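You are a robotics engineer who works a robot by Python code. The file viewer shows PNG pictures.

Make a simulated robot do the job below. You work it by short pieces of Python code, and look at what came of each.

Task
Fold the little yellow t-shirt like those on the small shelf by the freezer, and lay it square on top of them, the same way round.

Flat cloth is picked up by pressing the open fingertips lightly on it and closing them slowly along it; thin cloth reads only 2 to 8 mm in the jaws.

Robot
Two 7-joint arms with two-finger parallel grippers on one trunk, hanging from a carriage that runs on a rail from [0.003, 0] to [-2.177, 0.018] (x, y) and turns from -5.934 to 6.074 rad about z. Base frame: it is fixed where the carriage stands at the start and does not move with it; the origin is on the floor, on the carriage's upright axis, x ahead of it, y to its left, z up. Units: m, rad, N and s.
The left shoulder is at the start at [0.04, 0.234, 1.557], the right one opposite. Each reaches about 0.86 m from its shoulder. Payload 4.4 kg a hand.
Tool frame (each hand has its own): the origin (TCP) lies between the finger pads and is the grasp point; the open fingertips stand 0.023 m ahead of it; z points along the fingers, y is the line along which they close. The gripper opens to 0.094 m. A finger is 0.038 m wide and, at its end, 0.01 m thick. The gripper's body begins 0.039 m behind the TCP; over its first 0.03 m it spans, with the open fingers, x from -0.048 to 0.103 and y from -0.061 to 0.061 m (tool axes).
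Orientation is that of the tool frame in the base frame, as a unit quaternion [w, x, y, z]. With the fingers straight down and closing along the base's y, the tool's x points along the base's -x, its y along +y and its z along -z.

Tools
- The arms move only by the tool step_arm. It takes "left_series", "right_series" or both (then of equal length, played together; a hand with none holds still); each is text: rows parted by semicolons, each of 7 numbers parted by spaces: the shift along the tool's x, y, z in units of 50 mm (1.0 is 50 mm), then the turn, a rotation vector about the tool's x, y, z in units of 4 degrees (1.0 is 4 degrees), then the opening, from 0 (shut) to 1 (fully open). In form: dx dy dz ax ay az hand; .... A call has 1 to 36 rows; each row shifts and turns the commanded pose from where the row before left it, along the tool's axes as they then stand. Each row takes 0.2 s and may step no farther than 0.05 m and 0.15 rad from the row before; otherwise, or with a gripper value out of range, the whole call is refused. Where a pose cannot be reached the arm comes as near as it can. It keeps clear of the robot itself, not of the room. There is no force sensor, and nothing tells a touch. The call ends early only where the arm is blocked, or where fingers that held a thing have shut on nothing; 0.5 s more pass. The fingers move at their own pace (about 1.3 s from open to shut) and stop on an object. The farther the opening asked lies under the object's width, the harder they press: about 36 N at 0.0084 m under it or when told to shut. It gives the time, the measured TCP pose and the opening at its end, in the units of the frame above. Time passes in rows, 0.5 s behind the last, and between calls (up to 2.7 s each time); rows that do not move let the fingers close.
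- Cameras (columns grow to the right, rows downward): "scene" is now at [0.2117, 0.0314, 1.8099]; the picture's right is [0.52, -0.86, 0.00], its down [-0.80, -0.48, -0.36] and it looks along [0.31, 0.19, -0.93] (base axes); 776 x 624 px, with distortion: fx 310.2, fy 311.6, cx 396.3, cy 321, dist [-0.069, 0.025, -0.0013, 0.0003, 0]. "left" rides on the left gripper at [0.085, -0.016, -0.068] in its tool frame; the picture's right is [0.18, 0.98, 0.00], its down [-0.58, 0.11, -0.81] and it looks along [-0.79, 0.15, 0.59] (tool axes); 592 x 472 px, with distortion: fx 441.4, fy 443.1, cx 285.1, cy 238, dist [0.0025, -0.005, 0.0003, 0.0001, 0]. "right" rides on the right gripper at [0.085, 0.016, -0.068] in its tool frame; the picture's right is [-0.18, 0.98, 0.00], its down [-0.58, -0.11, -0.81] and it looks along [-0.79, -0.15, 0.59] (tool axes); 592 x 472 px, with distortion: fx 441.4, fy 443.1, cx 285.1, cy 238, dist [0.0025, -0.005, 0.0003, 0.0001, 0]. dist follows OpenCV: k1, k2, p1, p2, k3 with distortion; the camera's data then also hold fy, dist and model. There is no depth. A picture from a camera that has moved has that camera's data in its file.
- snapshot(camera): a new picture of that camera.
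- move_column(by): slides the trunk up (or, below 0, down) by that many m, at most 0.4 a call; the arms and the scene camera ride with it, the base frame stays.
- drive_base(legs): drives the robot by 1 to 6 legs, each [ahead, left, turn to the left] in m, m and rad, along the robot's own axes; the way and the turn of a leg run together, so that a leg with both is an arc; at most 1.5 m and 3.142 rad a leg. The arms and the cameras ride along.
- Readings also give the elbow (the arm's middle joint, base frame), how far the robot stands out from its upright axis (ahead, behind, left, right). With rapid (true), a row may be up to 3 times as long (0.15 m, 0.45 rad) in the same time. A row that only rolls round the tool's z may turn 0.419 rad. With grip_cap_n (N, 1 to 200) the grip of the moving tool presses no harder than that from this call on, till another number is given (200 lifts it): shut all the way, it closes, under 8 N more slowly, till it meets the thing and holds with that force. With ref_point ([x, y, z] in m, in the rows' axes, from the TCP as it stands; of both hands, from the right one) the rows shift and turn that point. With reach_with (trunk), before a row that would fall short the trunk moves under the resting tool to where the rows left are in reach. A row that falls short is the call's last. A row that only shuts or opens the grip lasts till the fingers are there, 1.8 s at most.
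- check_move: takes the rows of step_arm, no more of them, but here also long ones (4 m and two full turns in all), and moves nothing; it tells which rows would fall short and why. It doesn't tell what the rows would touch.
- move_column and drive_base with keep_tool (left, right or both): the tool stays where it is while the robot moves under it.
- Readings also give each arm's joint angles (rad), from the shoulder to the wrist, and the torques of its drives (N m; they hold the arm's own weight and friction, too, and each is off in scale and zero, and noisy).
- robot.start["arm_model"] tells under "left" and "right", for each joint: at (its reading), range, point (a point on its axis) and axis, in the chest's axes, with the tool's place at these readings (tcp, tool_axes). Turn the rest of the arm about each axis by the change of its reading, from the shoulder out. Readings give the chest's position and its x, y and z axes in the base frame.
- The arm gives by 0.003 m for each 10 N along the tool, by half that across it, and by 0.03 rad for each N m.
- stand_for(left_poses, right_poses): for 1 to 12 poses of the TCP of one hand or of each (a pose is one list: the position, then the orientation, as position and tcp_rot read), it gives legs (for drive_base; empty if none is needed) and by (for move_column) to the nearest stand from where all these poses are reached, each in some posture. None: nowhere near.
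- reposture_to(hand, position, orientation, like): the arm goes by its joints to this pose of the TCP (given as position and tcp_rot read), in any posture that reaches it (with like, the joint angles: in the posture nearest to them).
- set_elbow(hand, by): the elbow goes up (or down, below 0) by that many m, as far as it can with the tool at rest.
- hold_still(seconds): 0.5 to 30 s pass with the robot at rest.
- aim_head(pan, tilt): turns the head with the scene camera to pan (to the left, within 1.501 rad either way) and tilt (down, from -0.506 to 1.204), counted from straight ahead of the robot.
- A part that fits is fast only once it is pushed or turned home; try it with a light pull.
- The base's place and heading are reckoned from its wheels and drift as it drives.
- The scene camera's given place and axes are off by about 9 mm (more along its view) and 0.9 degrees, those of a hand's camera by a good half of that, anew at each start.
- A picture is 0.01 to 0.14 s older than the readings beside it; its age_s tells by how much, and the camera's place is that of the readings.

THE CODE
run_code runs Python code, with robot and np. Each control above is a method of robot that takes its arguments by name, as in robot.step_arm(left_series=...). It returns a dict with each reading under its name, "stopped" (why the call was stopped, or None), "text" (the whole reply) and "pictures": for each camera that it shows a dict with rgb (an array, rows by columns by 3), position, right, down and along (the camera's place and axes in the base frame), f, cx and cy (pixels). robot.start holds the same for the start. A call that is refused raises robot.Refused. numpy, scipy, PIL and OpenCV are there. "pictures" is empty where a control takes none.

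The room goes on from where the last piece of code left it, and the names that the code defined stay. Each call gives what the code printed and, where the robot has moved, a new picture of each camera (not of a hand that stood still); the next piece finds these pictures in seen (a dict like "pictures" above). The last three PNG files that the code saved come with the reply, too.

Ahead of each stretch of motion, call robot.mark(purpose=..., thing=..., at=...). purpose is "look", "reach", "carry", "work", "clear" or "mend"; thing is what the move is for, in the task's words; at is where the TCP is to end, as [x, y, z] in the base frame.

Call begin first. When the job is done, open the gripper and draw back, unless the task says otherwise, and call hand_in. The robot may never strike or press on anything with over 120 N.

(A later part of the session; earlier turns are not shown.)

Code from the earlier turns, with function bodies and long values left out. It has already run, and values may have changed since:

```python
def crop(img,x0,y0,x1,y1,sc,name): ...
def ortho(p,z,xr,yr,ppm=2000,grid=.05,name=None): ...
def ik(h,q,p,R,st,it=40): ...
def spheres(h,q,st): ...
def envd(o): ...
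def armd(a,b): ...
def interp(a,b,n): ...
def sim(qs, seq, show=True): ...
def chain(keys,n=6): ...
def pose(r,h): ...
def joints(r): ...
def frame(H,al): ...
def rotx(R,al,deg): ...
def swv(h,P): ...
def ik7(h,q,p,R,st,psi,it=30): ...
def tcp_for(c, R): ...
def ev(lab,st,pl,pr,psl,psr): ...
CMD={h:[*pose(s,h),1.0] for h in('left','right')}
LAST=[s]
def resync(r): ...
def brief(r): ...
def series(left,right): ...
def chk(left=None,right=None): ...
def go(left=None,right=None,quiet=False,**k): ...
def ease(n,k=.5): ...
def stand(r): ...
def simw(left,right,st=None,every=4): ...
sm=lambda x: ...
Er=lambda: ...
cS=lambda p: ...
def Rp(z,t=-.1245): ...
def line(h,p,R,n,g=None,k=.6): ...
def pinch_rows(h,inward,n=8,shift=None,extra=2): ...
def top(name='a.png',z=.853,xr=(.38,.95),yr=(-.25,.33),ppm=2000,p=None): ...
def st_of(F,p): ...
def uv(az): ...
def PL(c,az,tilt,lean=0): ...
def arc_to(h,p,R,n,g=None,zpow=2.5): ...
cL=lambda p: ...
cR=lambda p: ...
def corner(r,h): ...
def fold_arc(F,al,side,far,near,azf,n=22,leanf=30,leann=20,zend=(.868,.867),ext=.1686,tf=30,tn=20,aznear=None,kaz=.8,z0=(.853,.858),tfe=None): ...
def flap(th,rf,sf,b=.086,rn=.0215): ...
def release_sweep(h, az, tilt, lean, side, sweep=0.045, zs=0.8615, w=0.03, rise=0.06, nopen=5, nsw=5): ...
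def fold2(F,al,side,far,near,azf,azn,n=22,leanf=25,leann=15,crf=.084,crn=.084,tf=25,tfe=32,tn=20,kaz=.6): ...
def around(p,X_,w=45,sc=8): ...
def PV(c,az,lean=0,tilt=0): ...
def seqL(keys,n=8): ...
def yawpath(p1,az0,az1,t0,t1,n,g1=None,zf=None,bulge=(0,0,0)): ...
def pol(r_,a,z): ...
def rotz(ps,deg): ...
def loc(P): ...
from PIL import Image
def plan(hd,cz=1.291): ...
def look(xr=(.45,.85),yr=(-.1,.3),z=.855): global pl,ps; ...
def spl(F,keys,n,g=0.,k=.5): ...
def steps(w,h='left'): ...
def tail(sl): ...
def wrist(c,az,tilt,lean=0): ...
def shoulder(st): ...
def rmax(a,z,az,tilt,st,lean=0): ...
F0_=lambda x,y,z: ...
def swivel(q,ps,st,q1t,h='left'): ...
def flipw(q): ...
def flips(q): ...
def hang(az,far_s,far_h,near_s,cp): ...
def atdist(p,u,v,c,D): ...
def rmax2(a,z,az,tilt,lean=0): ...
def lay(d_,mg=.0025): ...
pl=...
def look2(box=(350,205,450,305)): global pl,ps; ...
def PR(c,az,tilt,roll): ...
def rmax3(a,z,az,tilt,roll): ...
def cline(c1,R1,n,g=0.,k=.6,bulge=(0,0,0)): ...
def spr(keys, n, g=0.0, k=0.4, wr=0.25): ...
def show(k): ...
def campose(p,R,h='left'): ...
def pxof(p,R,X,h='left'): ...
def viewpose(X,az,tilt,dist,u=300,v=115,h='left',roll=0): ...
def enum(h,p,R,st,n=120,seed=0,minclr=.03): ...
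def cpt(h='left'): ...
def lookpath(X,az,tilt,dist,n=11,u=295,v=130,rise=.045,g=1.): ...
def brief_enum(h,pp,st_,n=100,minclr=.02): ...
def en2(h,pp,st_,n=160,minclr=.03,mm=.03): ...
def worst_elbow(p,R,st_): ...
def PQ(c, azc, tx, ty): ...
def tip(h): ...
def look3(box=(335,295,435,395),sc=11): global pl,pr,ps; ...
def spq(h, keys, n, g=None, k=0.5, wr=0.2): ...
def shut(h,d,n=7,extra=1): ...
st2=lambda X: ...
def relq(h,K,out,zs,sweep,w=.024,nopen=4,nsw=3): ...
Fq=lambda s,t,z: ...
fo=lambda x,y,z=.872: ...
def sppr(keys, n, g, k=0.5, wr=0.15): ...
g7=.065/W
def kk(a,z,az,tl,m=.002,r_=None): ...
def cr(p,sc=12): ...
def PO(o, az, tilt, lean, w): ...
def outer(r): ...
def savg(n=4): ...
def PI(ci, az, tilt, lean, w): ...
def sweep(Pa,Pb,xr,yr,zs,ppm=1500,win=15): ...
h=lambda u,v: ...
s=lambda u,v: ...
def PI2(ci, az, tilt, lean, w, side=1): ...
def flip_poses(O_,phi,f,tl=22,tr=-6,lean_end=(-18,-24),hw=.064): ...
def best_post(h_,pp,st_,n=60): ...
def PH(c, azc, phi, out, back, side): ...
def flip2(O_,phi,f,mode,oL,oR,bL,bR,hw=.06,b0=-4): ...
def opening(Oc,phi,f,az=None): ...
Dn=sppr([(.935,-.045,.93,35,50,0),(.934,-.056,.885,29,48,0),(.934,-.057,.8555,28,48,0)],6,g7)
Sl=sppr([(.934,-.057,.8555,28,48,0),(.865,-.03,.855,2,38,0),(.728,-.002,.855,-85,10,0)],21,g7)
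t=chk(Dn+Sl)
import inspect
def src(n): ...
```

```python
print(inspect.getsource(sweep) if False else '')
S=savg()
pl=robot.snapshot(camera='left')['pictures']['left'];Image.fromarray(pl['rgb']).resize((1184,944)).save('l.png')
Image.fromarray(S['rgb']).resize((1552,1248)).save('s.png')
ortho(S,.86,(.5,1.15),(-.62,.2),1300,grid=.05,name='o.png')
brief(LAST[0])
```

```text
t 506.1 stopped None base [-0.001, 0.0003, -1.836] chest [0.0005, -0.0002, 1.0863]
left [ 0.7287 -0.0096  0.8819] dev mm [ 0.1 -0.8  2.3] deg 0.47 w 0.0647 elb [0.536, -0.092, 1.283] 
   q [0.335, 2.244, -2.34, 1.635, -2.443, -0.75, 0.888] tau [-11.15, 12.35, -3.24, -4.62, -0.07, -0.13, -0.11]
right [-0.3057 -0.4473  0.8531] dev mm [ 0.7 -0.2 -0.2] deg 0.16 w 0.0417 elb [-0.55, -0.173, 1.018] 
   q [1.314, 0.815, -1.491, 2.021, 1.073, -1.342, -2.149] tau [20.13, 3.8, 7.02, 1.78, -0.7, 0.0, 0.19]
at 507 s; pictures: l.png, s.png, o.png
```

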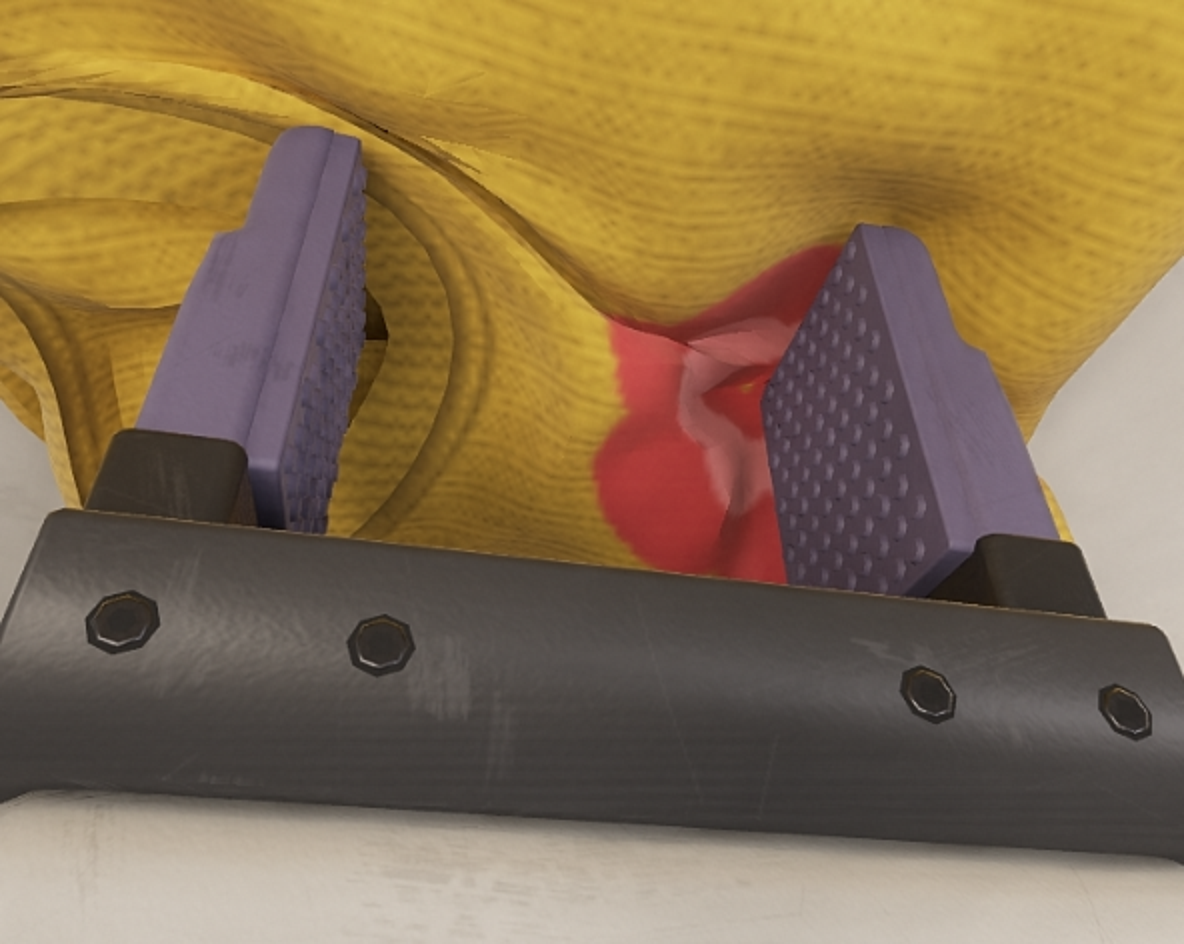

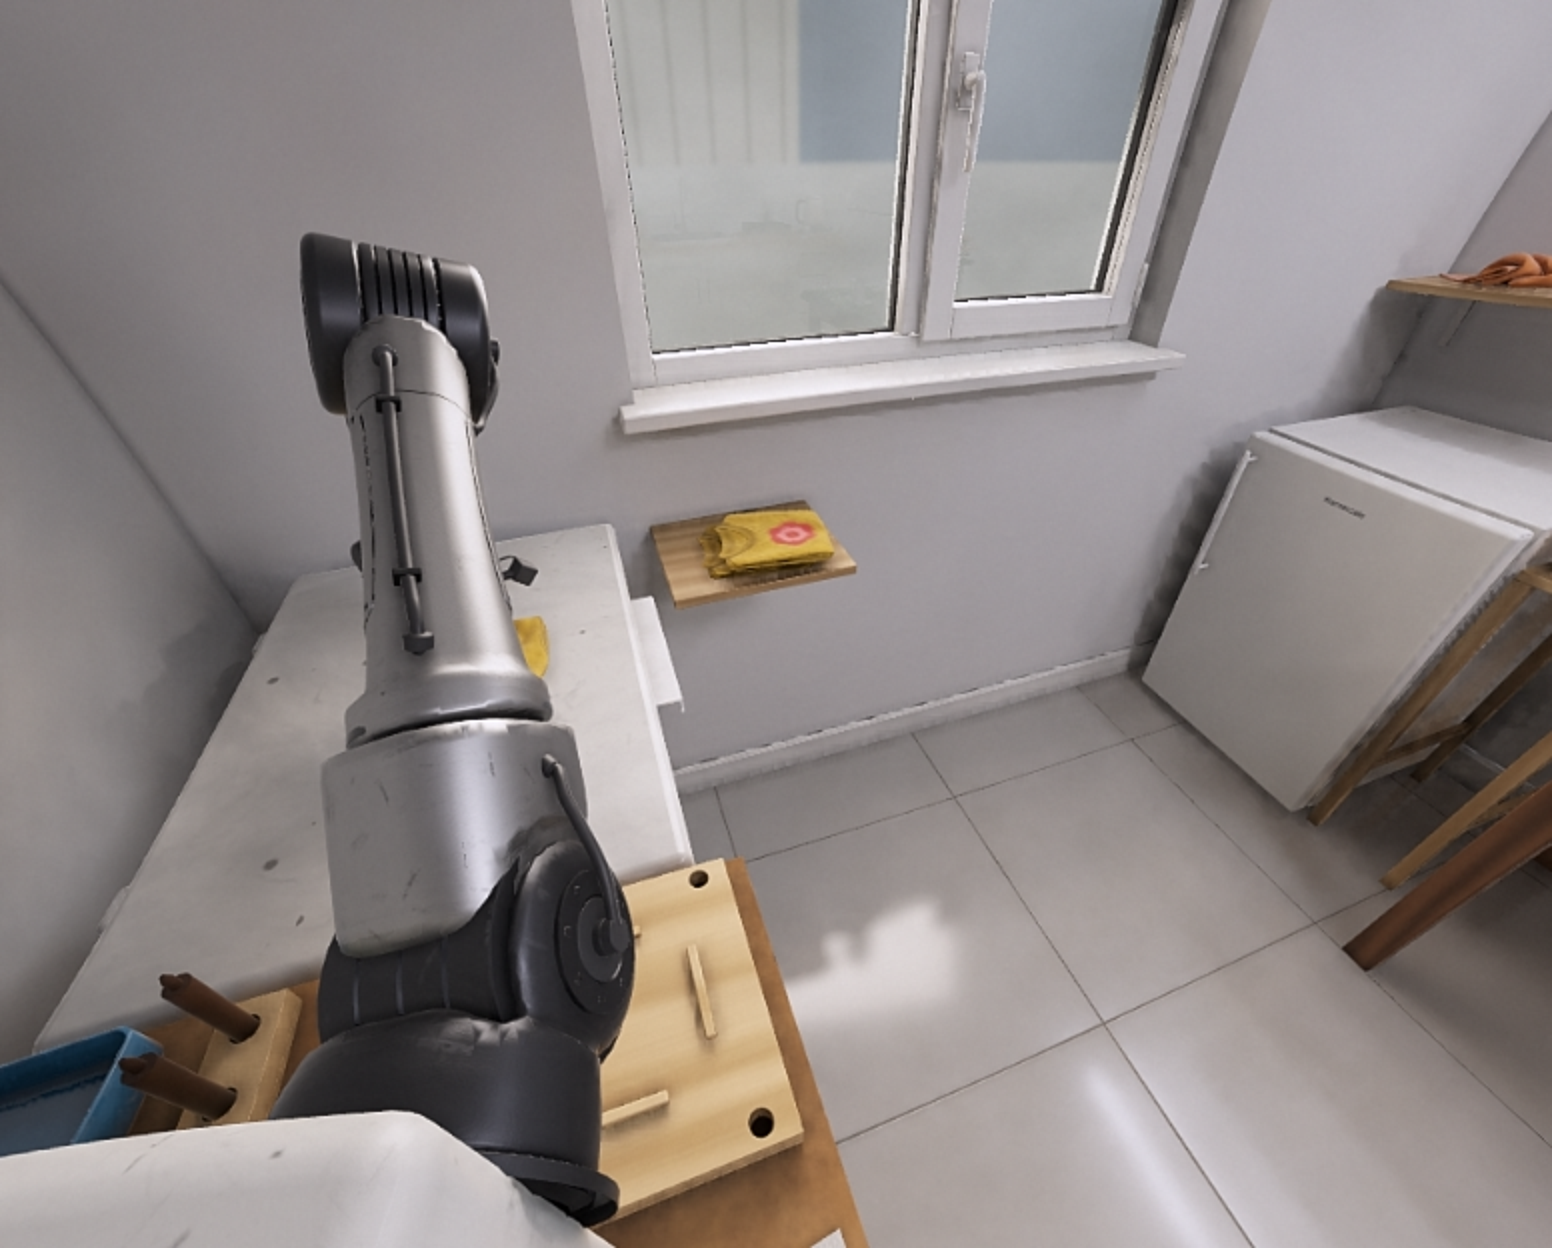

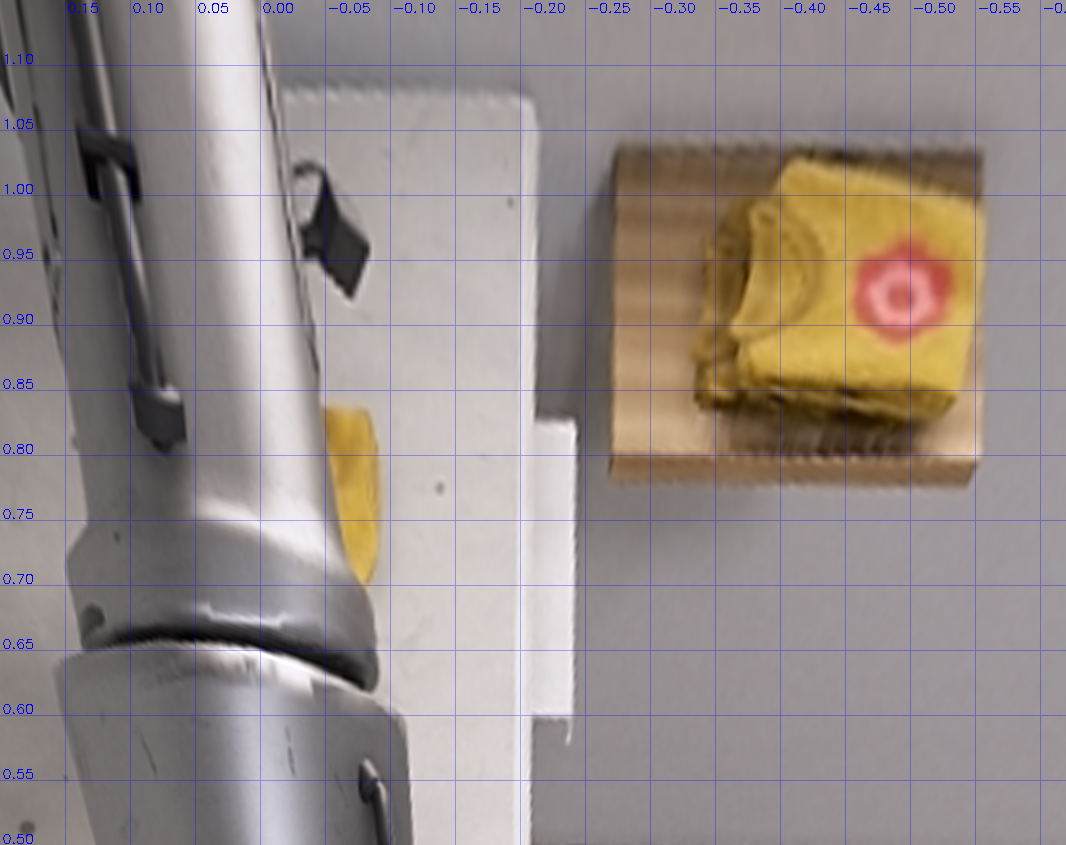

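```python
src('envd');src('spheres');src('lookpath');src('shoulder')
r=LAST[0];st0=stand(r);q0=joints(r)
for tl_,d_ in((20,.30),(15,.28),(25,.32)):
    pv,Rv=viewpose((.73,.03,.865),-85,tl_,d_,u=290,v=140);cv_=pv+Rv@[-.019,0,.023];print(tl_,cv_.round(3))
    seq=[('up',st0,(pv,Rv),None)]+[('h%d'%h_,(h_,st0[1]),(pv,Rv),None) for h_ in(-95,-85,-75)]+[('z%.2f'%z,(-75,z),(pv,Rv),None) for z in(1.15,1.21,1.27)]+[('h%d'%h_,(h_,1.27),(pv,Rv),None) for h_ in(-65,-55,-48)]
    q,o=sim(q0,seq);print([worst_elbow(pv,Rv,s_[1]) for s_ in seq])
```

```text
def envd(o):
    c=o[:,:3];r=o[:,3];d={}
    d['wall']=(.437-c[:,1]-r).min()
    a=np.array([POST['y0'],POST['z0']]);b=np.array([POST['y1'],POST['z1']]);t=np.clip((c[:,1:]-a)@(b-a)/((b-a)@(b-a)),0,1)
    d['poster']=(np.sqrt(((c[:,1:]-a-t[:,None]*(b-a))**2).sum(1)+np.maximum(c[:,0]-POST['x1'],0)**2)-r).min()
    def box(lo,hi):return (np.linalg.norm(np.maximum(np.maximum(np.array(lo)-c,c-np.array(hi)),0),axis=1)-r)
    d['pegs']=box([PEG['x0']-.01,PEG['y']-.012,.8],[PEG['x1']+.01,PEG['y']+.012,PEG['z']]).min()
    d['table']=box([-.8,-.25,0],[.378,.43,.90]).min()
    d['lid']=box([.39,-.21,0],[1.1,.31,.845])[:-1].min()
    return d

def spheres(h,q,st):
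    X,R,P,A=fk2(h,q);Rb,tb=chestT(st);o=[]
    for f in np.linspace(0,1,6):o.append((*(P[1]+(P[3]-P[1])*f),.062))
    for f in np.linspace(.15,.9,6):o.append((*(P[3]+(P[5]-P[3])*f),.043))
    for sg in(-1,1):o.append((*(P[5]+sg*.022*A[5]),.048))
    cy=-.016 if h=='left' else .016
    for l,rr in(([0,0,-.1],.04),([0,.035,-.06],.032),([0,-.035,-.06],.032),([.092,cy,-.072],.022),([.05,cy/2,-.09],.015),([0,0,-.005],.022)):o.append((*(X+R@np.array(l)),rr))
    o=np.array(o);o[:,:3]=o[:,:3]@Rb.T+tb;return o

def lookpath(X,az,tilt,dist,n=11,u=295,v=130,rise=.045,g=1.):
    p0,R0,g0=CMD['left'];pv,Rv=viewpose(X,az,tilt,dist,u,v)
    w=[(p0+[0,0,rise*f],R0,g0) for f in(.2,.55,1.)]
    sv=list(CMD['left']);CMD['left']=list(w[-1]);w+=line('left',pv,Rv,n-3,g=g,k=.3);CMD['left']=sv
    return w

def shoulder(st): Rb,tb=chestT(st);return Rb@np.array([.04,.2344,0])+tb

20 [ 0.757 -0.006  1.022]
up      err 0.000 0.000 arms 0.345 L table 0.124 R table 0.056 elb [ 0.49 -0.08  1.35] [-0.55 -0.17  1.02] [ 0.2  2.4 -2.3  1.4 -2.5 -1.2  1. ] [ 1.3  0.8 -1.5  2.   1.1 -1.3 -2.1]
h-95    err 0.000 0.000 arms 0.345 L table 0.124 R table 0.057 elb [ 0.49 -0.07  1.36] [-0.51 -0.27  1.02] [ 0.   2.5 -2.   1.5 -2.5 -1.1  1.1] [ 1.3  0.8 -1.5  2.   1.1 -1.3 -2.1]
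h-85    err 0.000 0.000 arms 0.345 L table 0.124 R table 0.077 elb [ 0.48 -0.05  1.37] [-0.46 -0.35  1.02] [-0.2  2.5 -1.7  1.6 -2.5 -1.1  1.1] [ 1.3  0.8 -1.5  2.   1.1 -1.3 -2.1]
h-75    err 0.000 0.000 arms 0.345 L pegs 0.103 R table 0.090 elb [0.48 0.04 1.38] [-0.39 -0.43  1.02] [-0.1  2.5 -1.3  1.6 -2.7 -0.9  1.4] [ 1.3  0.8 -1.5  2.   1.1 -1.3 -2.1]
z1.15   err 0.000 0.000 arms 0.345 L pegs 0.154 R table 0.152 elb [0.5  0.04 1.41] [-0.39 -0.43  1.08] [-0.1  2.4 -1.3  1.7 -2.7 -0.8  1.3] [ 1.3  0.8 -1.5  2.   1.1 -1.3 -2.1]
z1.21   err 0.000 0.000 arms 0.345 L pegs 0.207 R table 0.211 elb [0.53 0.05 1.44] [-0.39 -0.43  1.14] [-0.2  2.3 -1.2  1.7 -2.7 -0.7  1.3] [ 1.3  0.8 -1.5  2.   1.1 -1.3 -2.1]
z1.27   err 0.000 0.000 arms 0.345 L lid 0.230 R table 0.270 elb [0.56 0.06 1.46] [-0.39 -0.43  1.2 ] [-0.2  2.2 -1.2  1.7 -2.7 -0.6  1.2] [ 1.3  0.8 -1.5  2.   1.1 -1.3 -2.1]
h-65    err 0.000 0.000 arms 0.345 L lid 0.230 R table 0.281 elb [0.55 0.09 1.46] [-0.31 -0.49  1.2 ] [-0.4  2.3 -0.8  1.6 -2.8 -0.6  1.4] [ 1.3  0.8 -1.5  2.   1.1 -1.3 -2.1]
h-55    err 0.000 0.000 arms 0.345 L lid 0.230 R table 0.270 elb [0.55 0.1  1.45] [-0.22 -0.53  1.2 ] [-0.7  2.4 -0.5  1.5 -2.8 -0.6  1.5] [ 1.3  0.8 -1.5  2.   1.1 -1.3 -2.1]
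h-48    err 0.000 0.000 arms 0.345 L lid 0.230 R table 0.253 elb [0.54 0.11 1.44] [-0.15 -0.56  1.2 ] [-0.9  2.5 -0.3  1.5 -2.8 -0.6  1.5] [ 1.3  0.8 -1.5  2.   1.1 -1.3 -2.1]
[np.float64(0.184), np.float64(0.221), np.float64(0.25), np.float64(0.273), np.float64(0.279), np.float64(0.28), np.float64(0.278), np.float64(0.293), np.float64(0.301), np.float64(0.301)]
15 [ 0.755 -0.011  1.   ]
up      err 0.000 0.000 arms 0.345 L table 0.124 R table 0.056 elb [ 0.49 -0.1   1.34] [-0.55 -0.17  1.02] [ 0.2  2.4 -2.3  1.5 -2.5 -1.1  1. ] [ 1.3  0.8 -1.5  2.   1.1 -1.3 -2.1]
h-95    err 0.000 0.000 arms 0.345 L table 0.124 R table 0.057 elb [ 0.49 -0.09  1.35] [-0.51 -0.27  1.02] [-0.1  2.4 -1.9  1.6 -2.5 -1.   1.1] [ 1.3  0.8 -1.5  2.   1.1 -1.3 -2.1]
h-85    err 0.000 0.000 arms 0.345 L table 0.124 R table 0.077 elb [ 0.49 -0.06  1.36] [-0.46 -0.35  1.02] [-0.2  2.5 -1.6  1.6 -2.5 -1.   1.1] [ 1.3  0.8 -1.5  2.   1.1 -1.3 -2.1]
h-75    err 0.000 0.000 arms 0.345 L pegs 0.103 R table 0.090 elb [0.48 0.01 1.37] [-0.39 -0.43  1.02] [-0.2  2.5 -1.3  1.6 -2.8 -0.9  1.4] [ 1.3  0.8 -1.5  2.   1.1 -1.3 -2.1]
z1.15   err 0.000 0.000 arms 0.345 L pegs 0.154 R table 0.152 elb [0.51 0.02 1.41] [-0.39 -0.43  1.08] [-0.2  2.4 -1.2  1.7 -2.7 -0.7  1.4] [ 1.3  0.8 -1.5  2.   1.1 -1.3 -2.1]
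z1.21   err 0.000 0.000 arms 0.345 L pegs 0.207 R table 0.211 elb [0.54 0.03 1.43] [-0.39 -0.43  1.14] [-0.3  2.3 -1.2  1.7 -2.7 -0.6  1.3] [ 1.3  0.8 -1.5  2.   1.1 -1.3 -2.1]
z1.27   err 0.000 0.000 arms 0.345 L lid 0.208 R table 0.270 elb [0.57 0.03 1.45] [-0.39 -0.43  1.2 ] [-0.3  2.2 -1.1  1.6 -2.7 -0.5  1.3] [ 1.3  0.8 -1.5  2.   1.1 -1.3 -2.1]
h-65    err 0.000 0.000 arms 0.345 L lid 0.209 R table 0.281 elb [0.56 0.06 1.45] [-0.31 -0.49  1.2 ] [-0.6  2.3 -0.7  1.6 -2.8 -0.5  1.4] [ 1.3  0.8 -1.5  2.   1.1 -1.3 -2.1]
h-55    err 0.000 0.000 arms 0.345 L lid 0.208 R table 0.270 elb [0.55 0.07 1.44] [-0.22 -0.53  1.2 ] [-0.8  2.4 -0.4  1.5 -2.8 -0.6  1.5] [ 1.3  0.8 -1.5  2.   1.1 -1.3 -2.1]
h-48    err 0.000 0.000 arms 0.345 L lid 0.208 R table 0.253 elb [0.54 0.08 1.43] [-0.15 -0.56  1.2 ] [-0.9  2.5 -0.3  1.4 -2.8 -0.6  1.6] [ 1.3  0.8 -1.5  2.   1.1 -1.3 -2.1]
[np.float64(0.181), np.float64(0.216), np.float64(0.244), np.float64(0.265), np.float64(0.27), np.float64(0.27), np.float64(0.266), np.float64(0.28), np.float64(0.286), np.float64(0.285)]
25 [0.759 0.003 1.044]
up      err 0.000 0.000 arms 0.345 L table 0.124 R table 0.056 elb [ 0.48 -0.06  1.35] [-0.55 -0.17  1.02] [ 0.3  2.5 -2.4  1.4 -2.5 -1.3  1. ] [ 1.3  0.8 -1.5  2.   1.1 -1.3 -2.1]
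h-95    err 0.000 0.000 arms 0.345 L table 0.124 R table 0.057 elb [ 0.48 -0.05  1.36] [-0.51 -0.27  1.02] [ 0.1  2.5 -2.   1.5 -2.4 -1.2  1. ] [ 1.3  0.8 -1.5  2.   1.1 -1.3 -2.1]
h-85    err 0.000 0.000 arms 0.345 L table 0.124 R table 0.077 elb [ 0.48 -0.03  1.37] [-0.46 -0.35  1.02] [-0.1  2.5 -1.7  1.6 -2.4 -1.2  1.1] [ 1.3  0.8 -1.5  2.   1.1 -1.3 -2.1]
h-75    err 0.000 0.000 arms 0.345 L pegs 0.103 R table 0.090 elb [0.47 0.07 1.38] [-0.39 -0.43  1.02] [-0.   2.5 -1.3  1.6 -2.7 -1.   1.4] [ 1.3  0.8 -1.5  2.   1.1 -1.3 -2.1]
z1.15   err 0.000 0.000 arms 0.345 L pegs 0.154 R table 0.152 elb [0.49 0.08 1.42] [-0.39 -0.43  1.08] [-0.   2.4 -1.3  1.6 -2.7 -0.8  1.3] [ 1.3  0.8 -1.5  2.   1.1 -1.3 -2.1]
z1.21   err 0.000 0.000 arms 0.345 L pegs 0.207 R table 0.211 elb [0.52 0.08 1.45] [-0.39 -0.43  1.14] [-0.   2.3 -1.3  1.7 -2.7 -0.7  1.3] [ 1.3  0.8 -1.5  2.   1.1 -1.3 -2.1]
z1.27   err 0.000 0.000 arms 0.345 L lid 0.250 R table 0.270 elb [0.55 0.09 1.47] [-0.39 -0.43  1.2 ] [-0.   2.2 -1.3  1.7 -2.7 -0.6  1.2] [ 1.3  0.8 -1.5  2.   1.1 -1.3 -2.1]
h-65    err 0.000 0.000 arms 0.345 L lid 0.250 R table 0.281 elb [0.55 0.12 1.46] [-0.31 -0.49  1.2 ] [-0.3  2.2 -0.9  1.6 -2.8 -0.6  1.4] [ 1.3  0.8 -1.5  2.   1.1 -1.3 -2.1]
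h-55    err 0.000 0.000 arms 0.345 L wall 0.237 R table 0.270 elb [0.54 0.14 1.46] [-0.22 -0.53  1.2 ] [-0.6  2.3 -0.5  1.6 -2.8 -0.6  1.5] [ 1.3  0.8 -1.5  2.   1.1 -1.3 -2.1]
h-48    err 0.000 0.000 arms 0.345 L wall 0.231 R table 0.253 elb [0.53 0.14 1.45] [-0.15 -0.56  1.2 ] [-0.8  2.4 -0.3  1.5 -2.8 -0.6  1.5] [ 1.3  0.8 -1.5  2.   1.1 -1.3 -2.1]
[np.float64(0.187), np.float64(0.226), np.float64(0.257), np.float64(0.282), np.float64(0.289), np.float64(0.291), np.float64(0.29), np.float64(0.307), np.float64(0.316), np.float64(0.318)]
at 507 s; pictures: none, as the robot has not moved
```

```python
pv,Rv=viewpose((.73,.035,.865),-85,20,.30,u=290,v=140)
p0,R0,g0=CMD['left']
w=[(p0+[0,0,dz],R0,g0) for dz in(.008,.025,.045)]
sv=list(CMD['left']);CMD['left']=list(w[-1]);w+=line('left',pv,Rv,6,g=1.,k=.4);CMD['left']=sv
print(steps(w));t=chk(w)
if 'every row' in t:
    robot.mark(purpose='mend',thing='little yellow t-shirt (let go, to open it at the collar)',at=[float(x) for x in pv])
    r=go(w)
    pl=robot.snapshot(camera='left')['pictures']['left'];Image.fromarray(pl['rgb']).resize((1184,944)).save('l.png');PA=pl
    ortho(cL(pl),.862,(.55,.9),(-.13,.22),3000,grid=.02,name='o.png')
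```

```text
(np.float64(0.0258), 0.035)
check: every row is in reach
t 508.9 stopped None base [-0.001, 0.0003, -1.836] chest [0.0001, 0.0, 1.0874]
left [ 0.7579 -0.012   1.0515] dev mm [-0.3 -1.2  1.2] deg 0.30 w 0.0938 elb [0.495, -0.107, 1.339] 
   q [0.173, 2.389, -2.384, 1.442, -2.379, -1.241, 0.951] tau [-11.08, 14.16, -4.69, -7.84, 0.27, -0.13, -0.08]
right [-0.3064 -0.4471  0.8533] dev mm [0. 0. 0.] deg 0.00 w 0.0417 elb [-0.55, -0.173, 1.019] 
   q [1.312, 0.815, -1.492, 2.021, 1.072, -1.34, -2.149] tau [20.08, 3.74, 6.79, 1.34, -0.75, 0.03, 0.2]
at 509 s; pictures: scene, left, l.png, o.png
```

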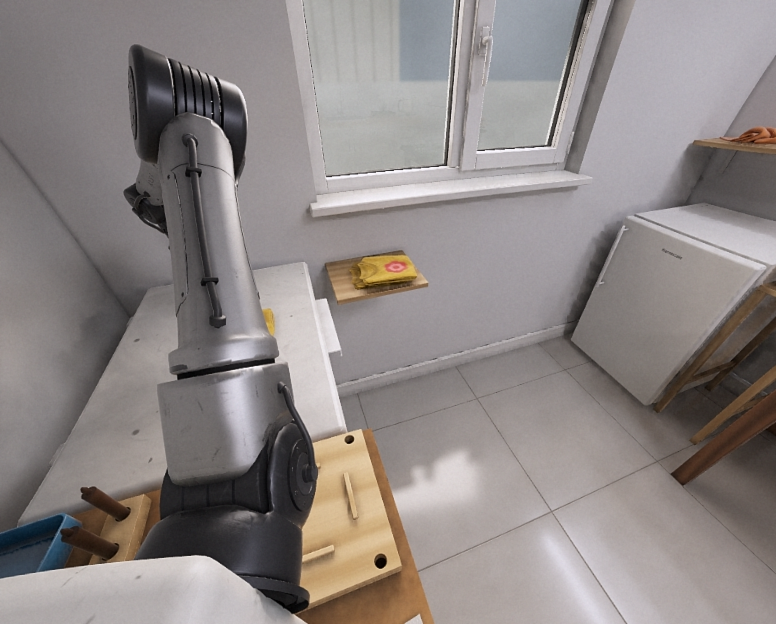

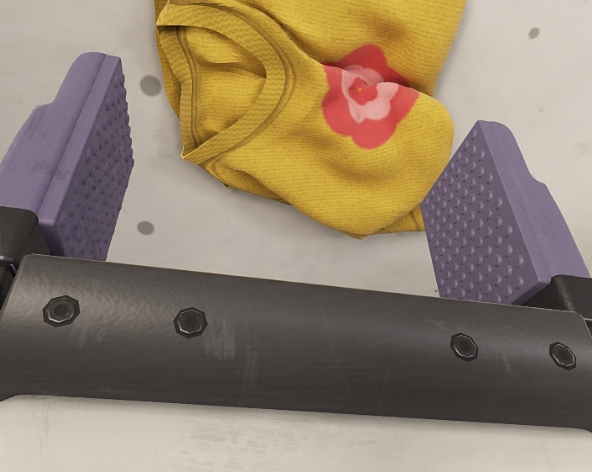

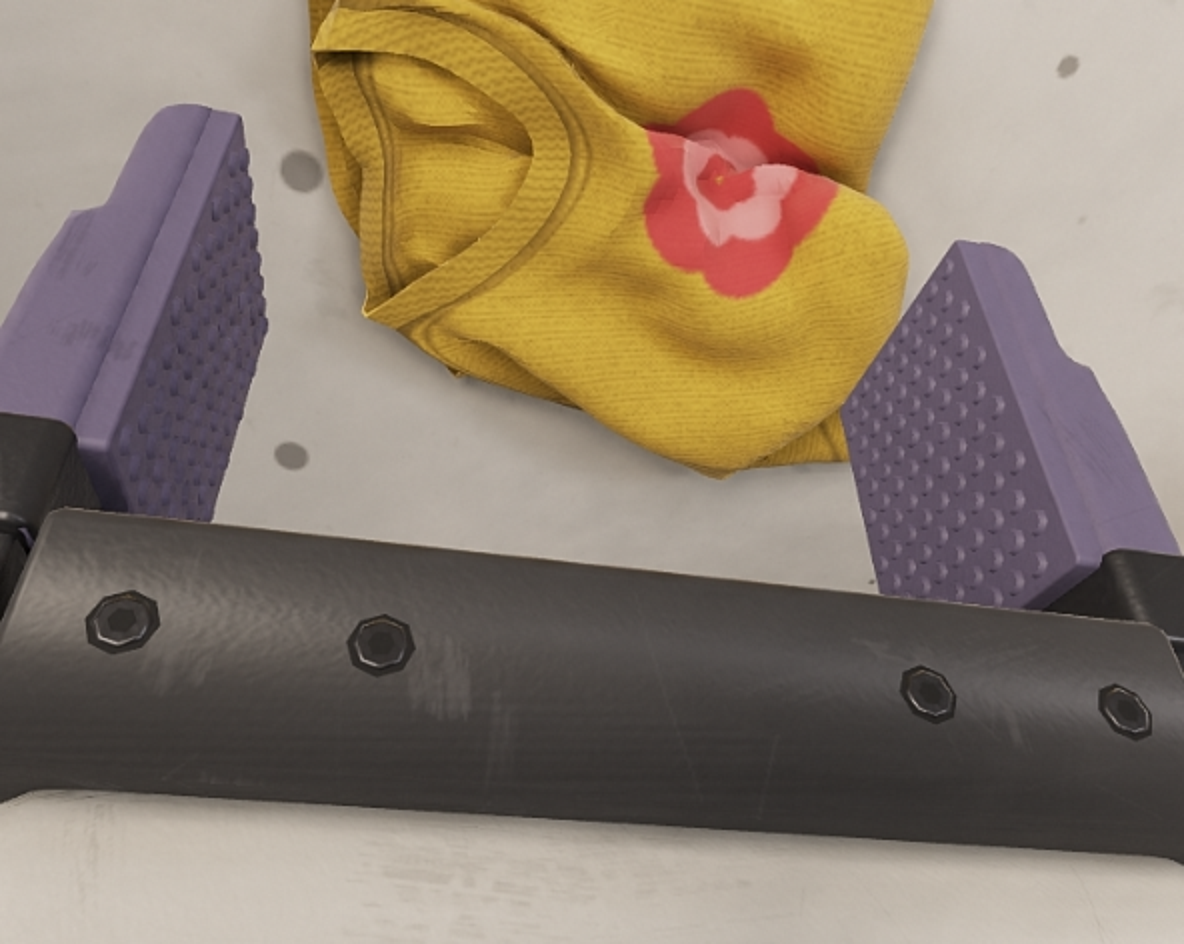

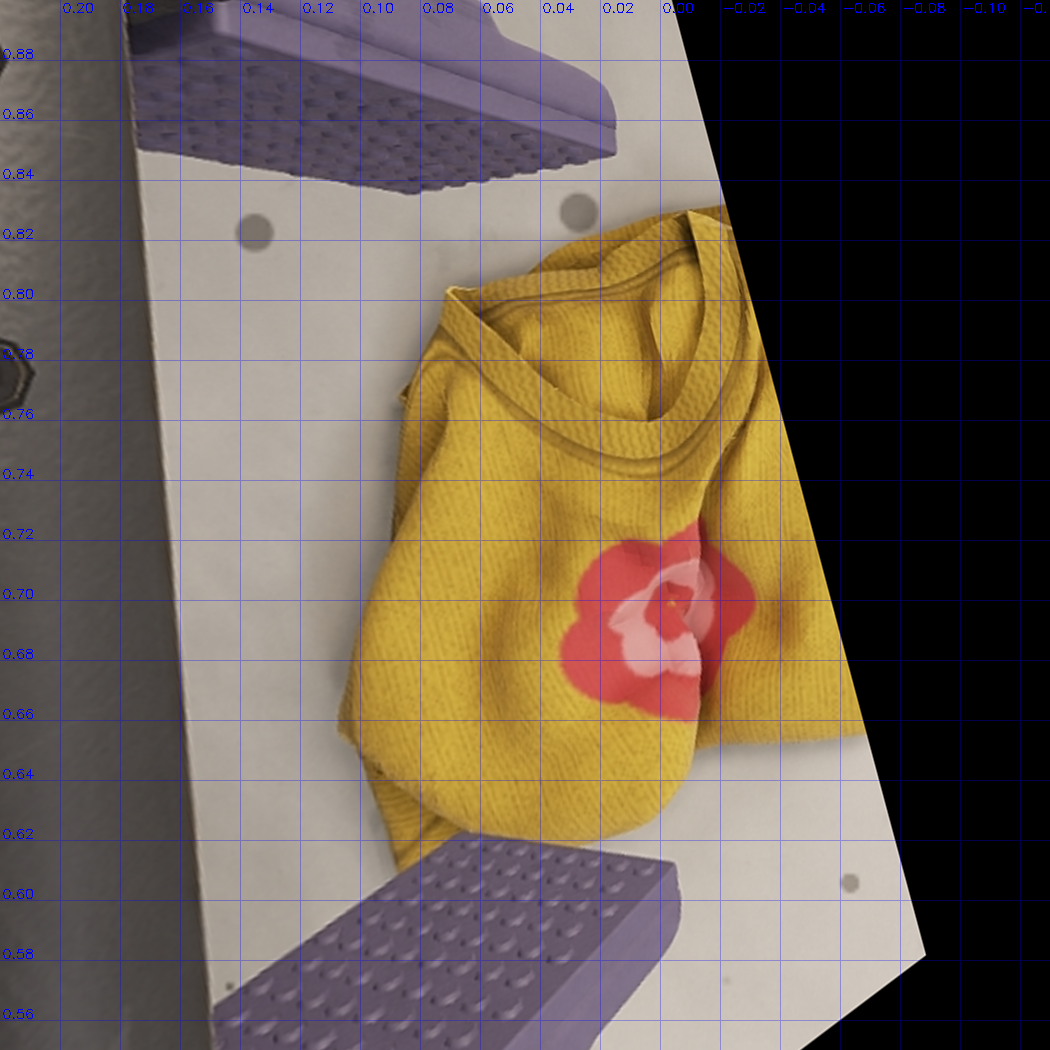

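```python
robot.mark(purpose='mend',thing='little yellow t-shirt (stand for opening it)',at=[float(x) for x in CMD['left'][0]])
r=robot.drive_base(legs=[[0,0,float(np.radians(-77)-LAST[0]['robot x, y, heading'][2])]],keep_tool='left');LAST[0]=r;resync(r);brief(r);print(r['stopped'])
if not r['stopped']:
    r=robot.move_column(by=float(1.27-r['chest position'][2]),keep_tool='left');LAST[0]=r;resync(r);brief(r);print(r['stopped'])
```

```text
t 513.4 stopped None base [0.0012, 0.0001, -1.345] chest [-0.0, -0.0002, 1.0866]
left [ 0.7581 -0.0127  1.0506] dev mm [0. 0. 0.] deg 0.00 w 0.0938 elb [0.478, 0.001, 1.375] 
   q [-0.209, 2.559, -1.398, 1.618, -2.578, -0.993, 1.244] tau [5.55, 13.28, -1.57, -7.96, 0.29, -0.09, -0.08]
right [-0.0589 -0.539   0.8535] dev mm [0. 0. 0.] deg 0.00 w 0.0417 elb [-0.403, -0.412, 1.018] 
   q [1.314, 0.815, -1.491, 2.021, 1.073, -1.342, -2.149] tau [19.1, 3.87, 6.8, 1.06, -0.77, 0.17, 0.23]
None
t 516.8 stopped None base [0.0012, 0.0001, -1.345] chest [-0.0001, 0.0, 1.2708]
left [ 0.758  -0.0125  1.0501] dev mm [0. 0. 0.] deg 0.00 w 0.0938 elb [0.559, 0.033, 1.465] 
   q [-0.223, 2.215, -1.286, 1.655, -2.524, -0.625, 1.08] tau [4.26, 15.5, 0.7, -5.89, 0.2, -0.03, -0.04]
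right [-0.0593 -0.5387  1.0359] dev mm [0. 0. 0.] deg 0.00 w 0.0417 elb [-0.404, -0.412, 1.201] 
   q [1.311, 0.815, -1.492, 2.021, 1.07, -1.34, -2.149] tau [20.2, 3.01, 7.15, 1.14, -0.7, -0.01, 0.2]
None
at 517 s; pictures: scene, right
```

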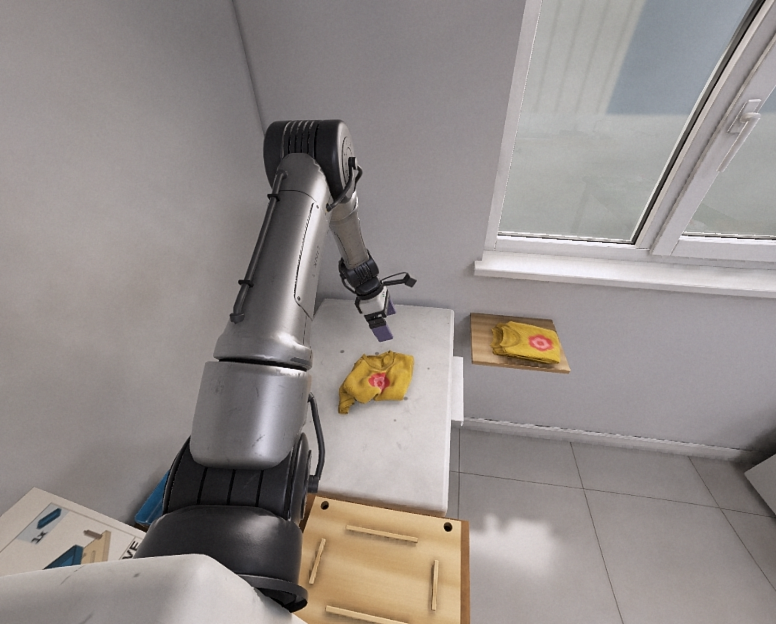

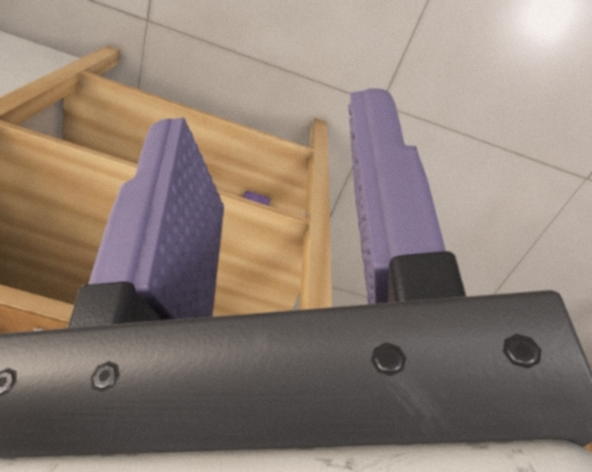

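```python
S1=savg(6)
crop(S1['rgb'],325,335,430,425,11,'c.png')
crop(S1['rgb'],465,300,580,385,10,'d.png')
ortho(S1,.862,(.52,.9),(-.14,.22),2600,grid=.02,name='o.png')
```

```text
at 517 s; pictures: c.png, d.png, o.png
```

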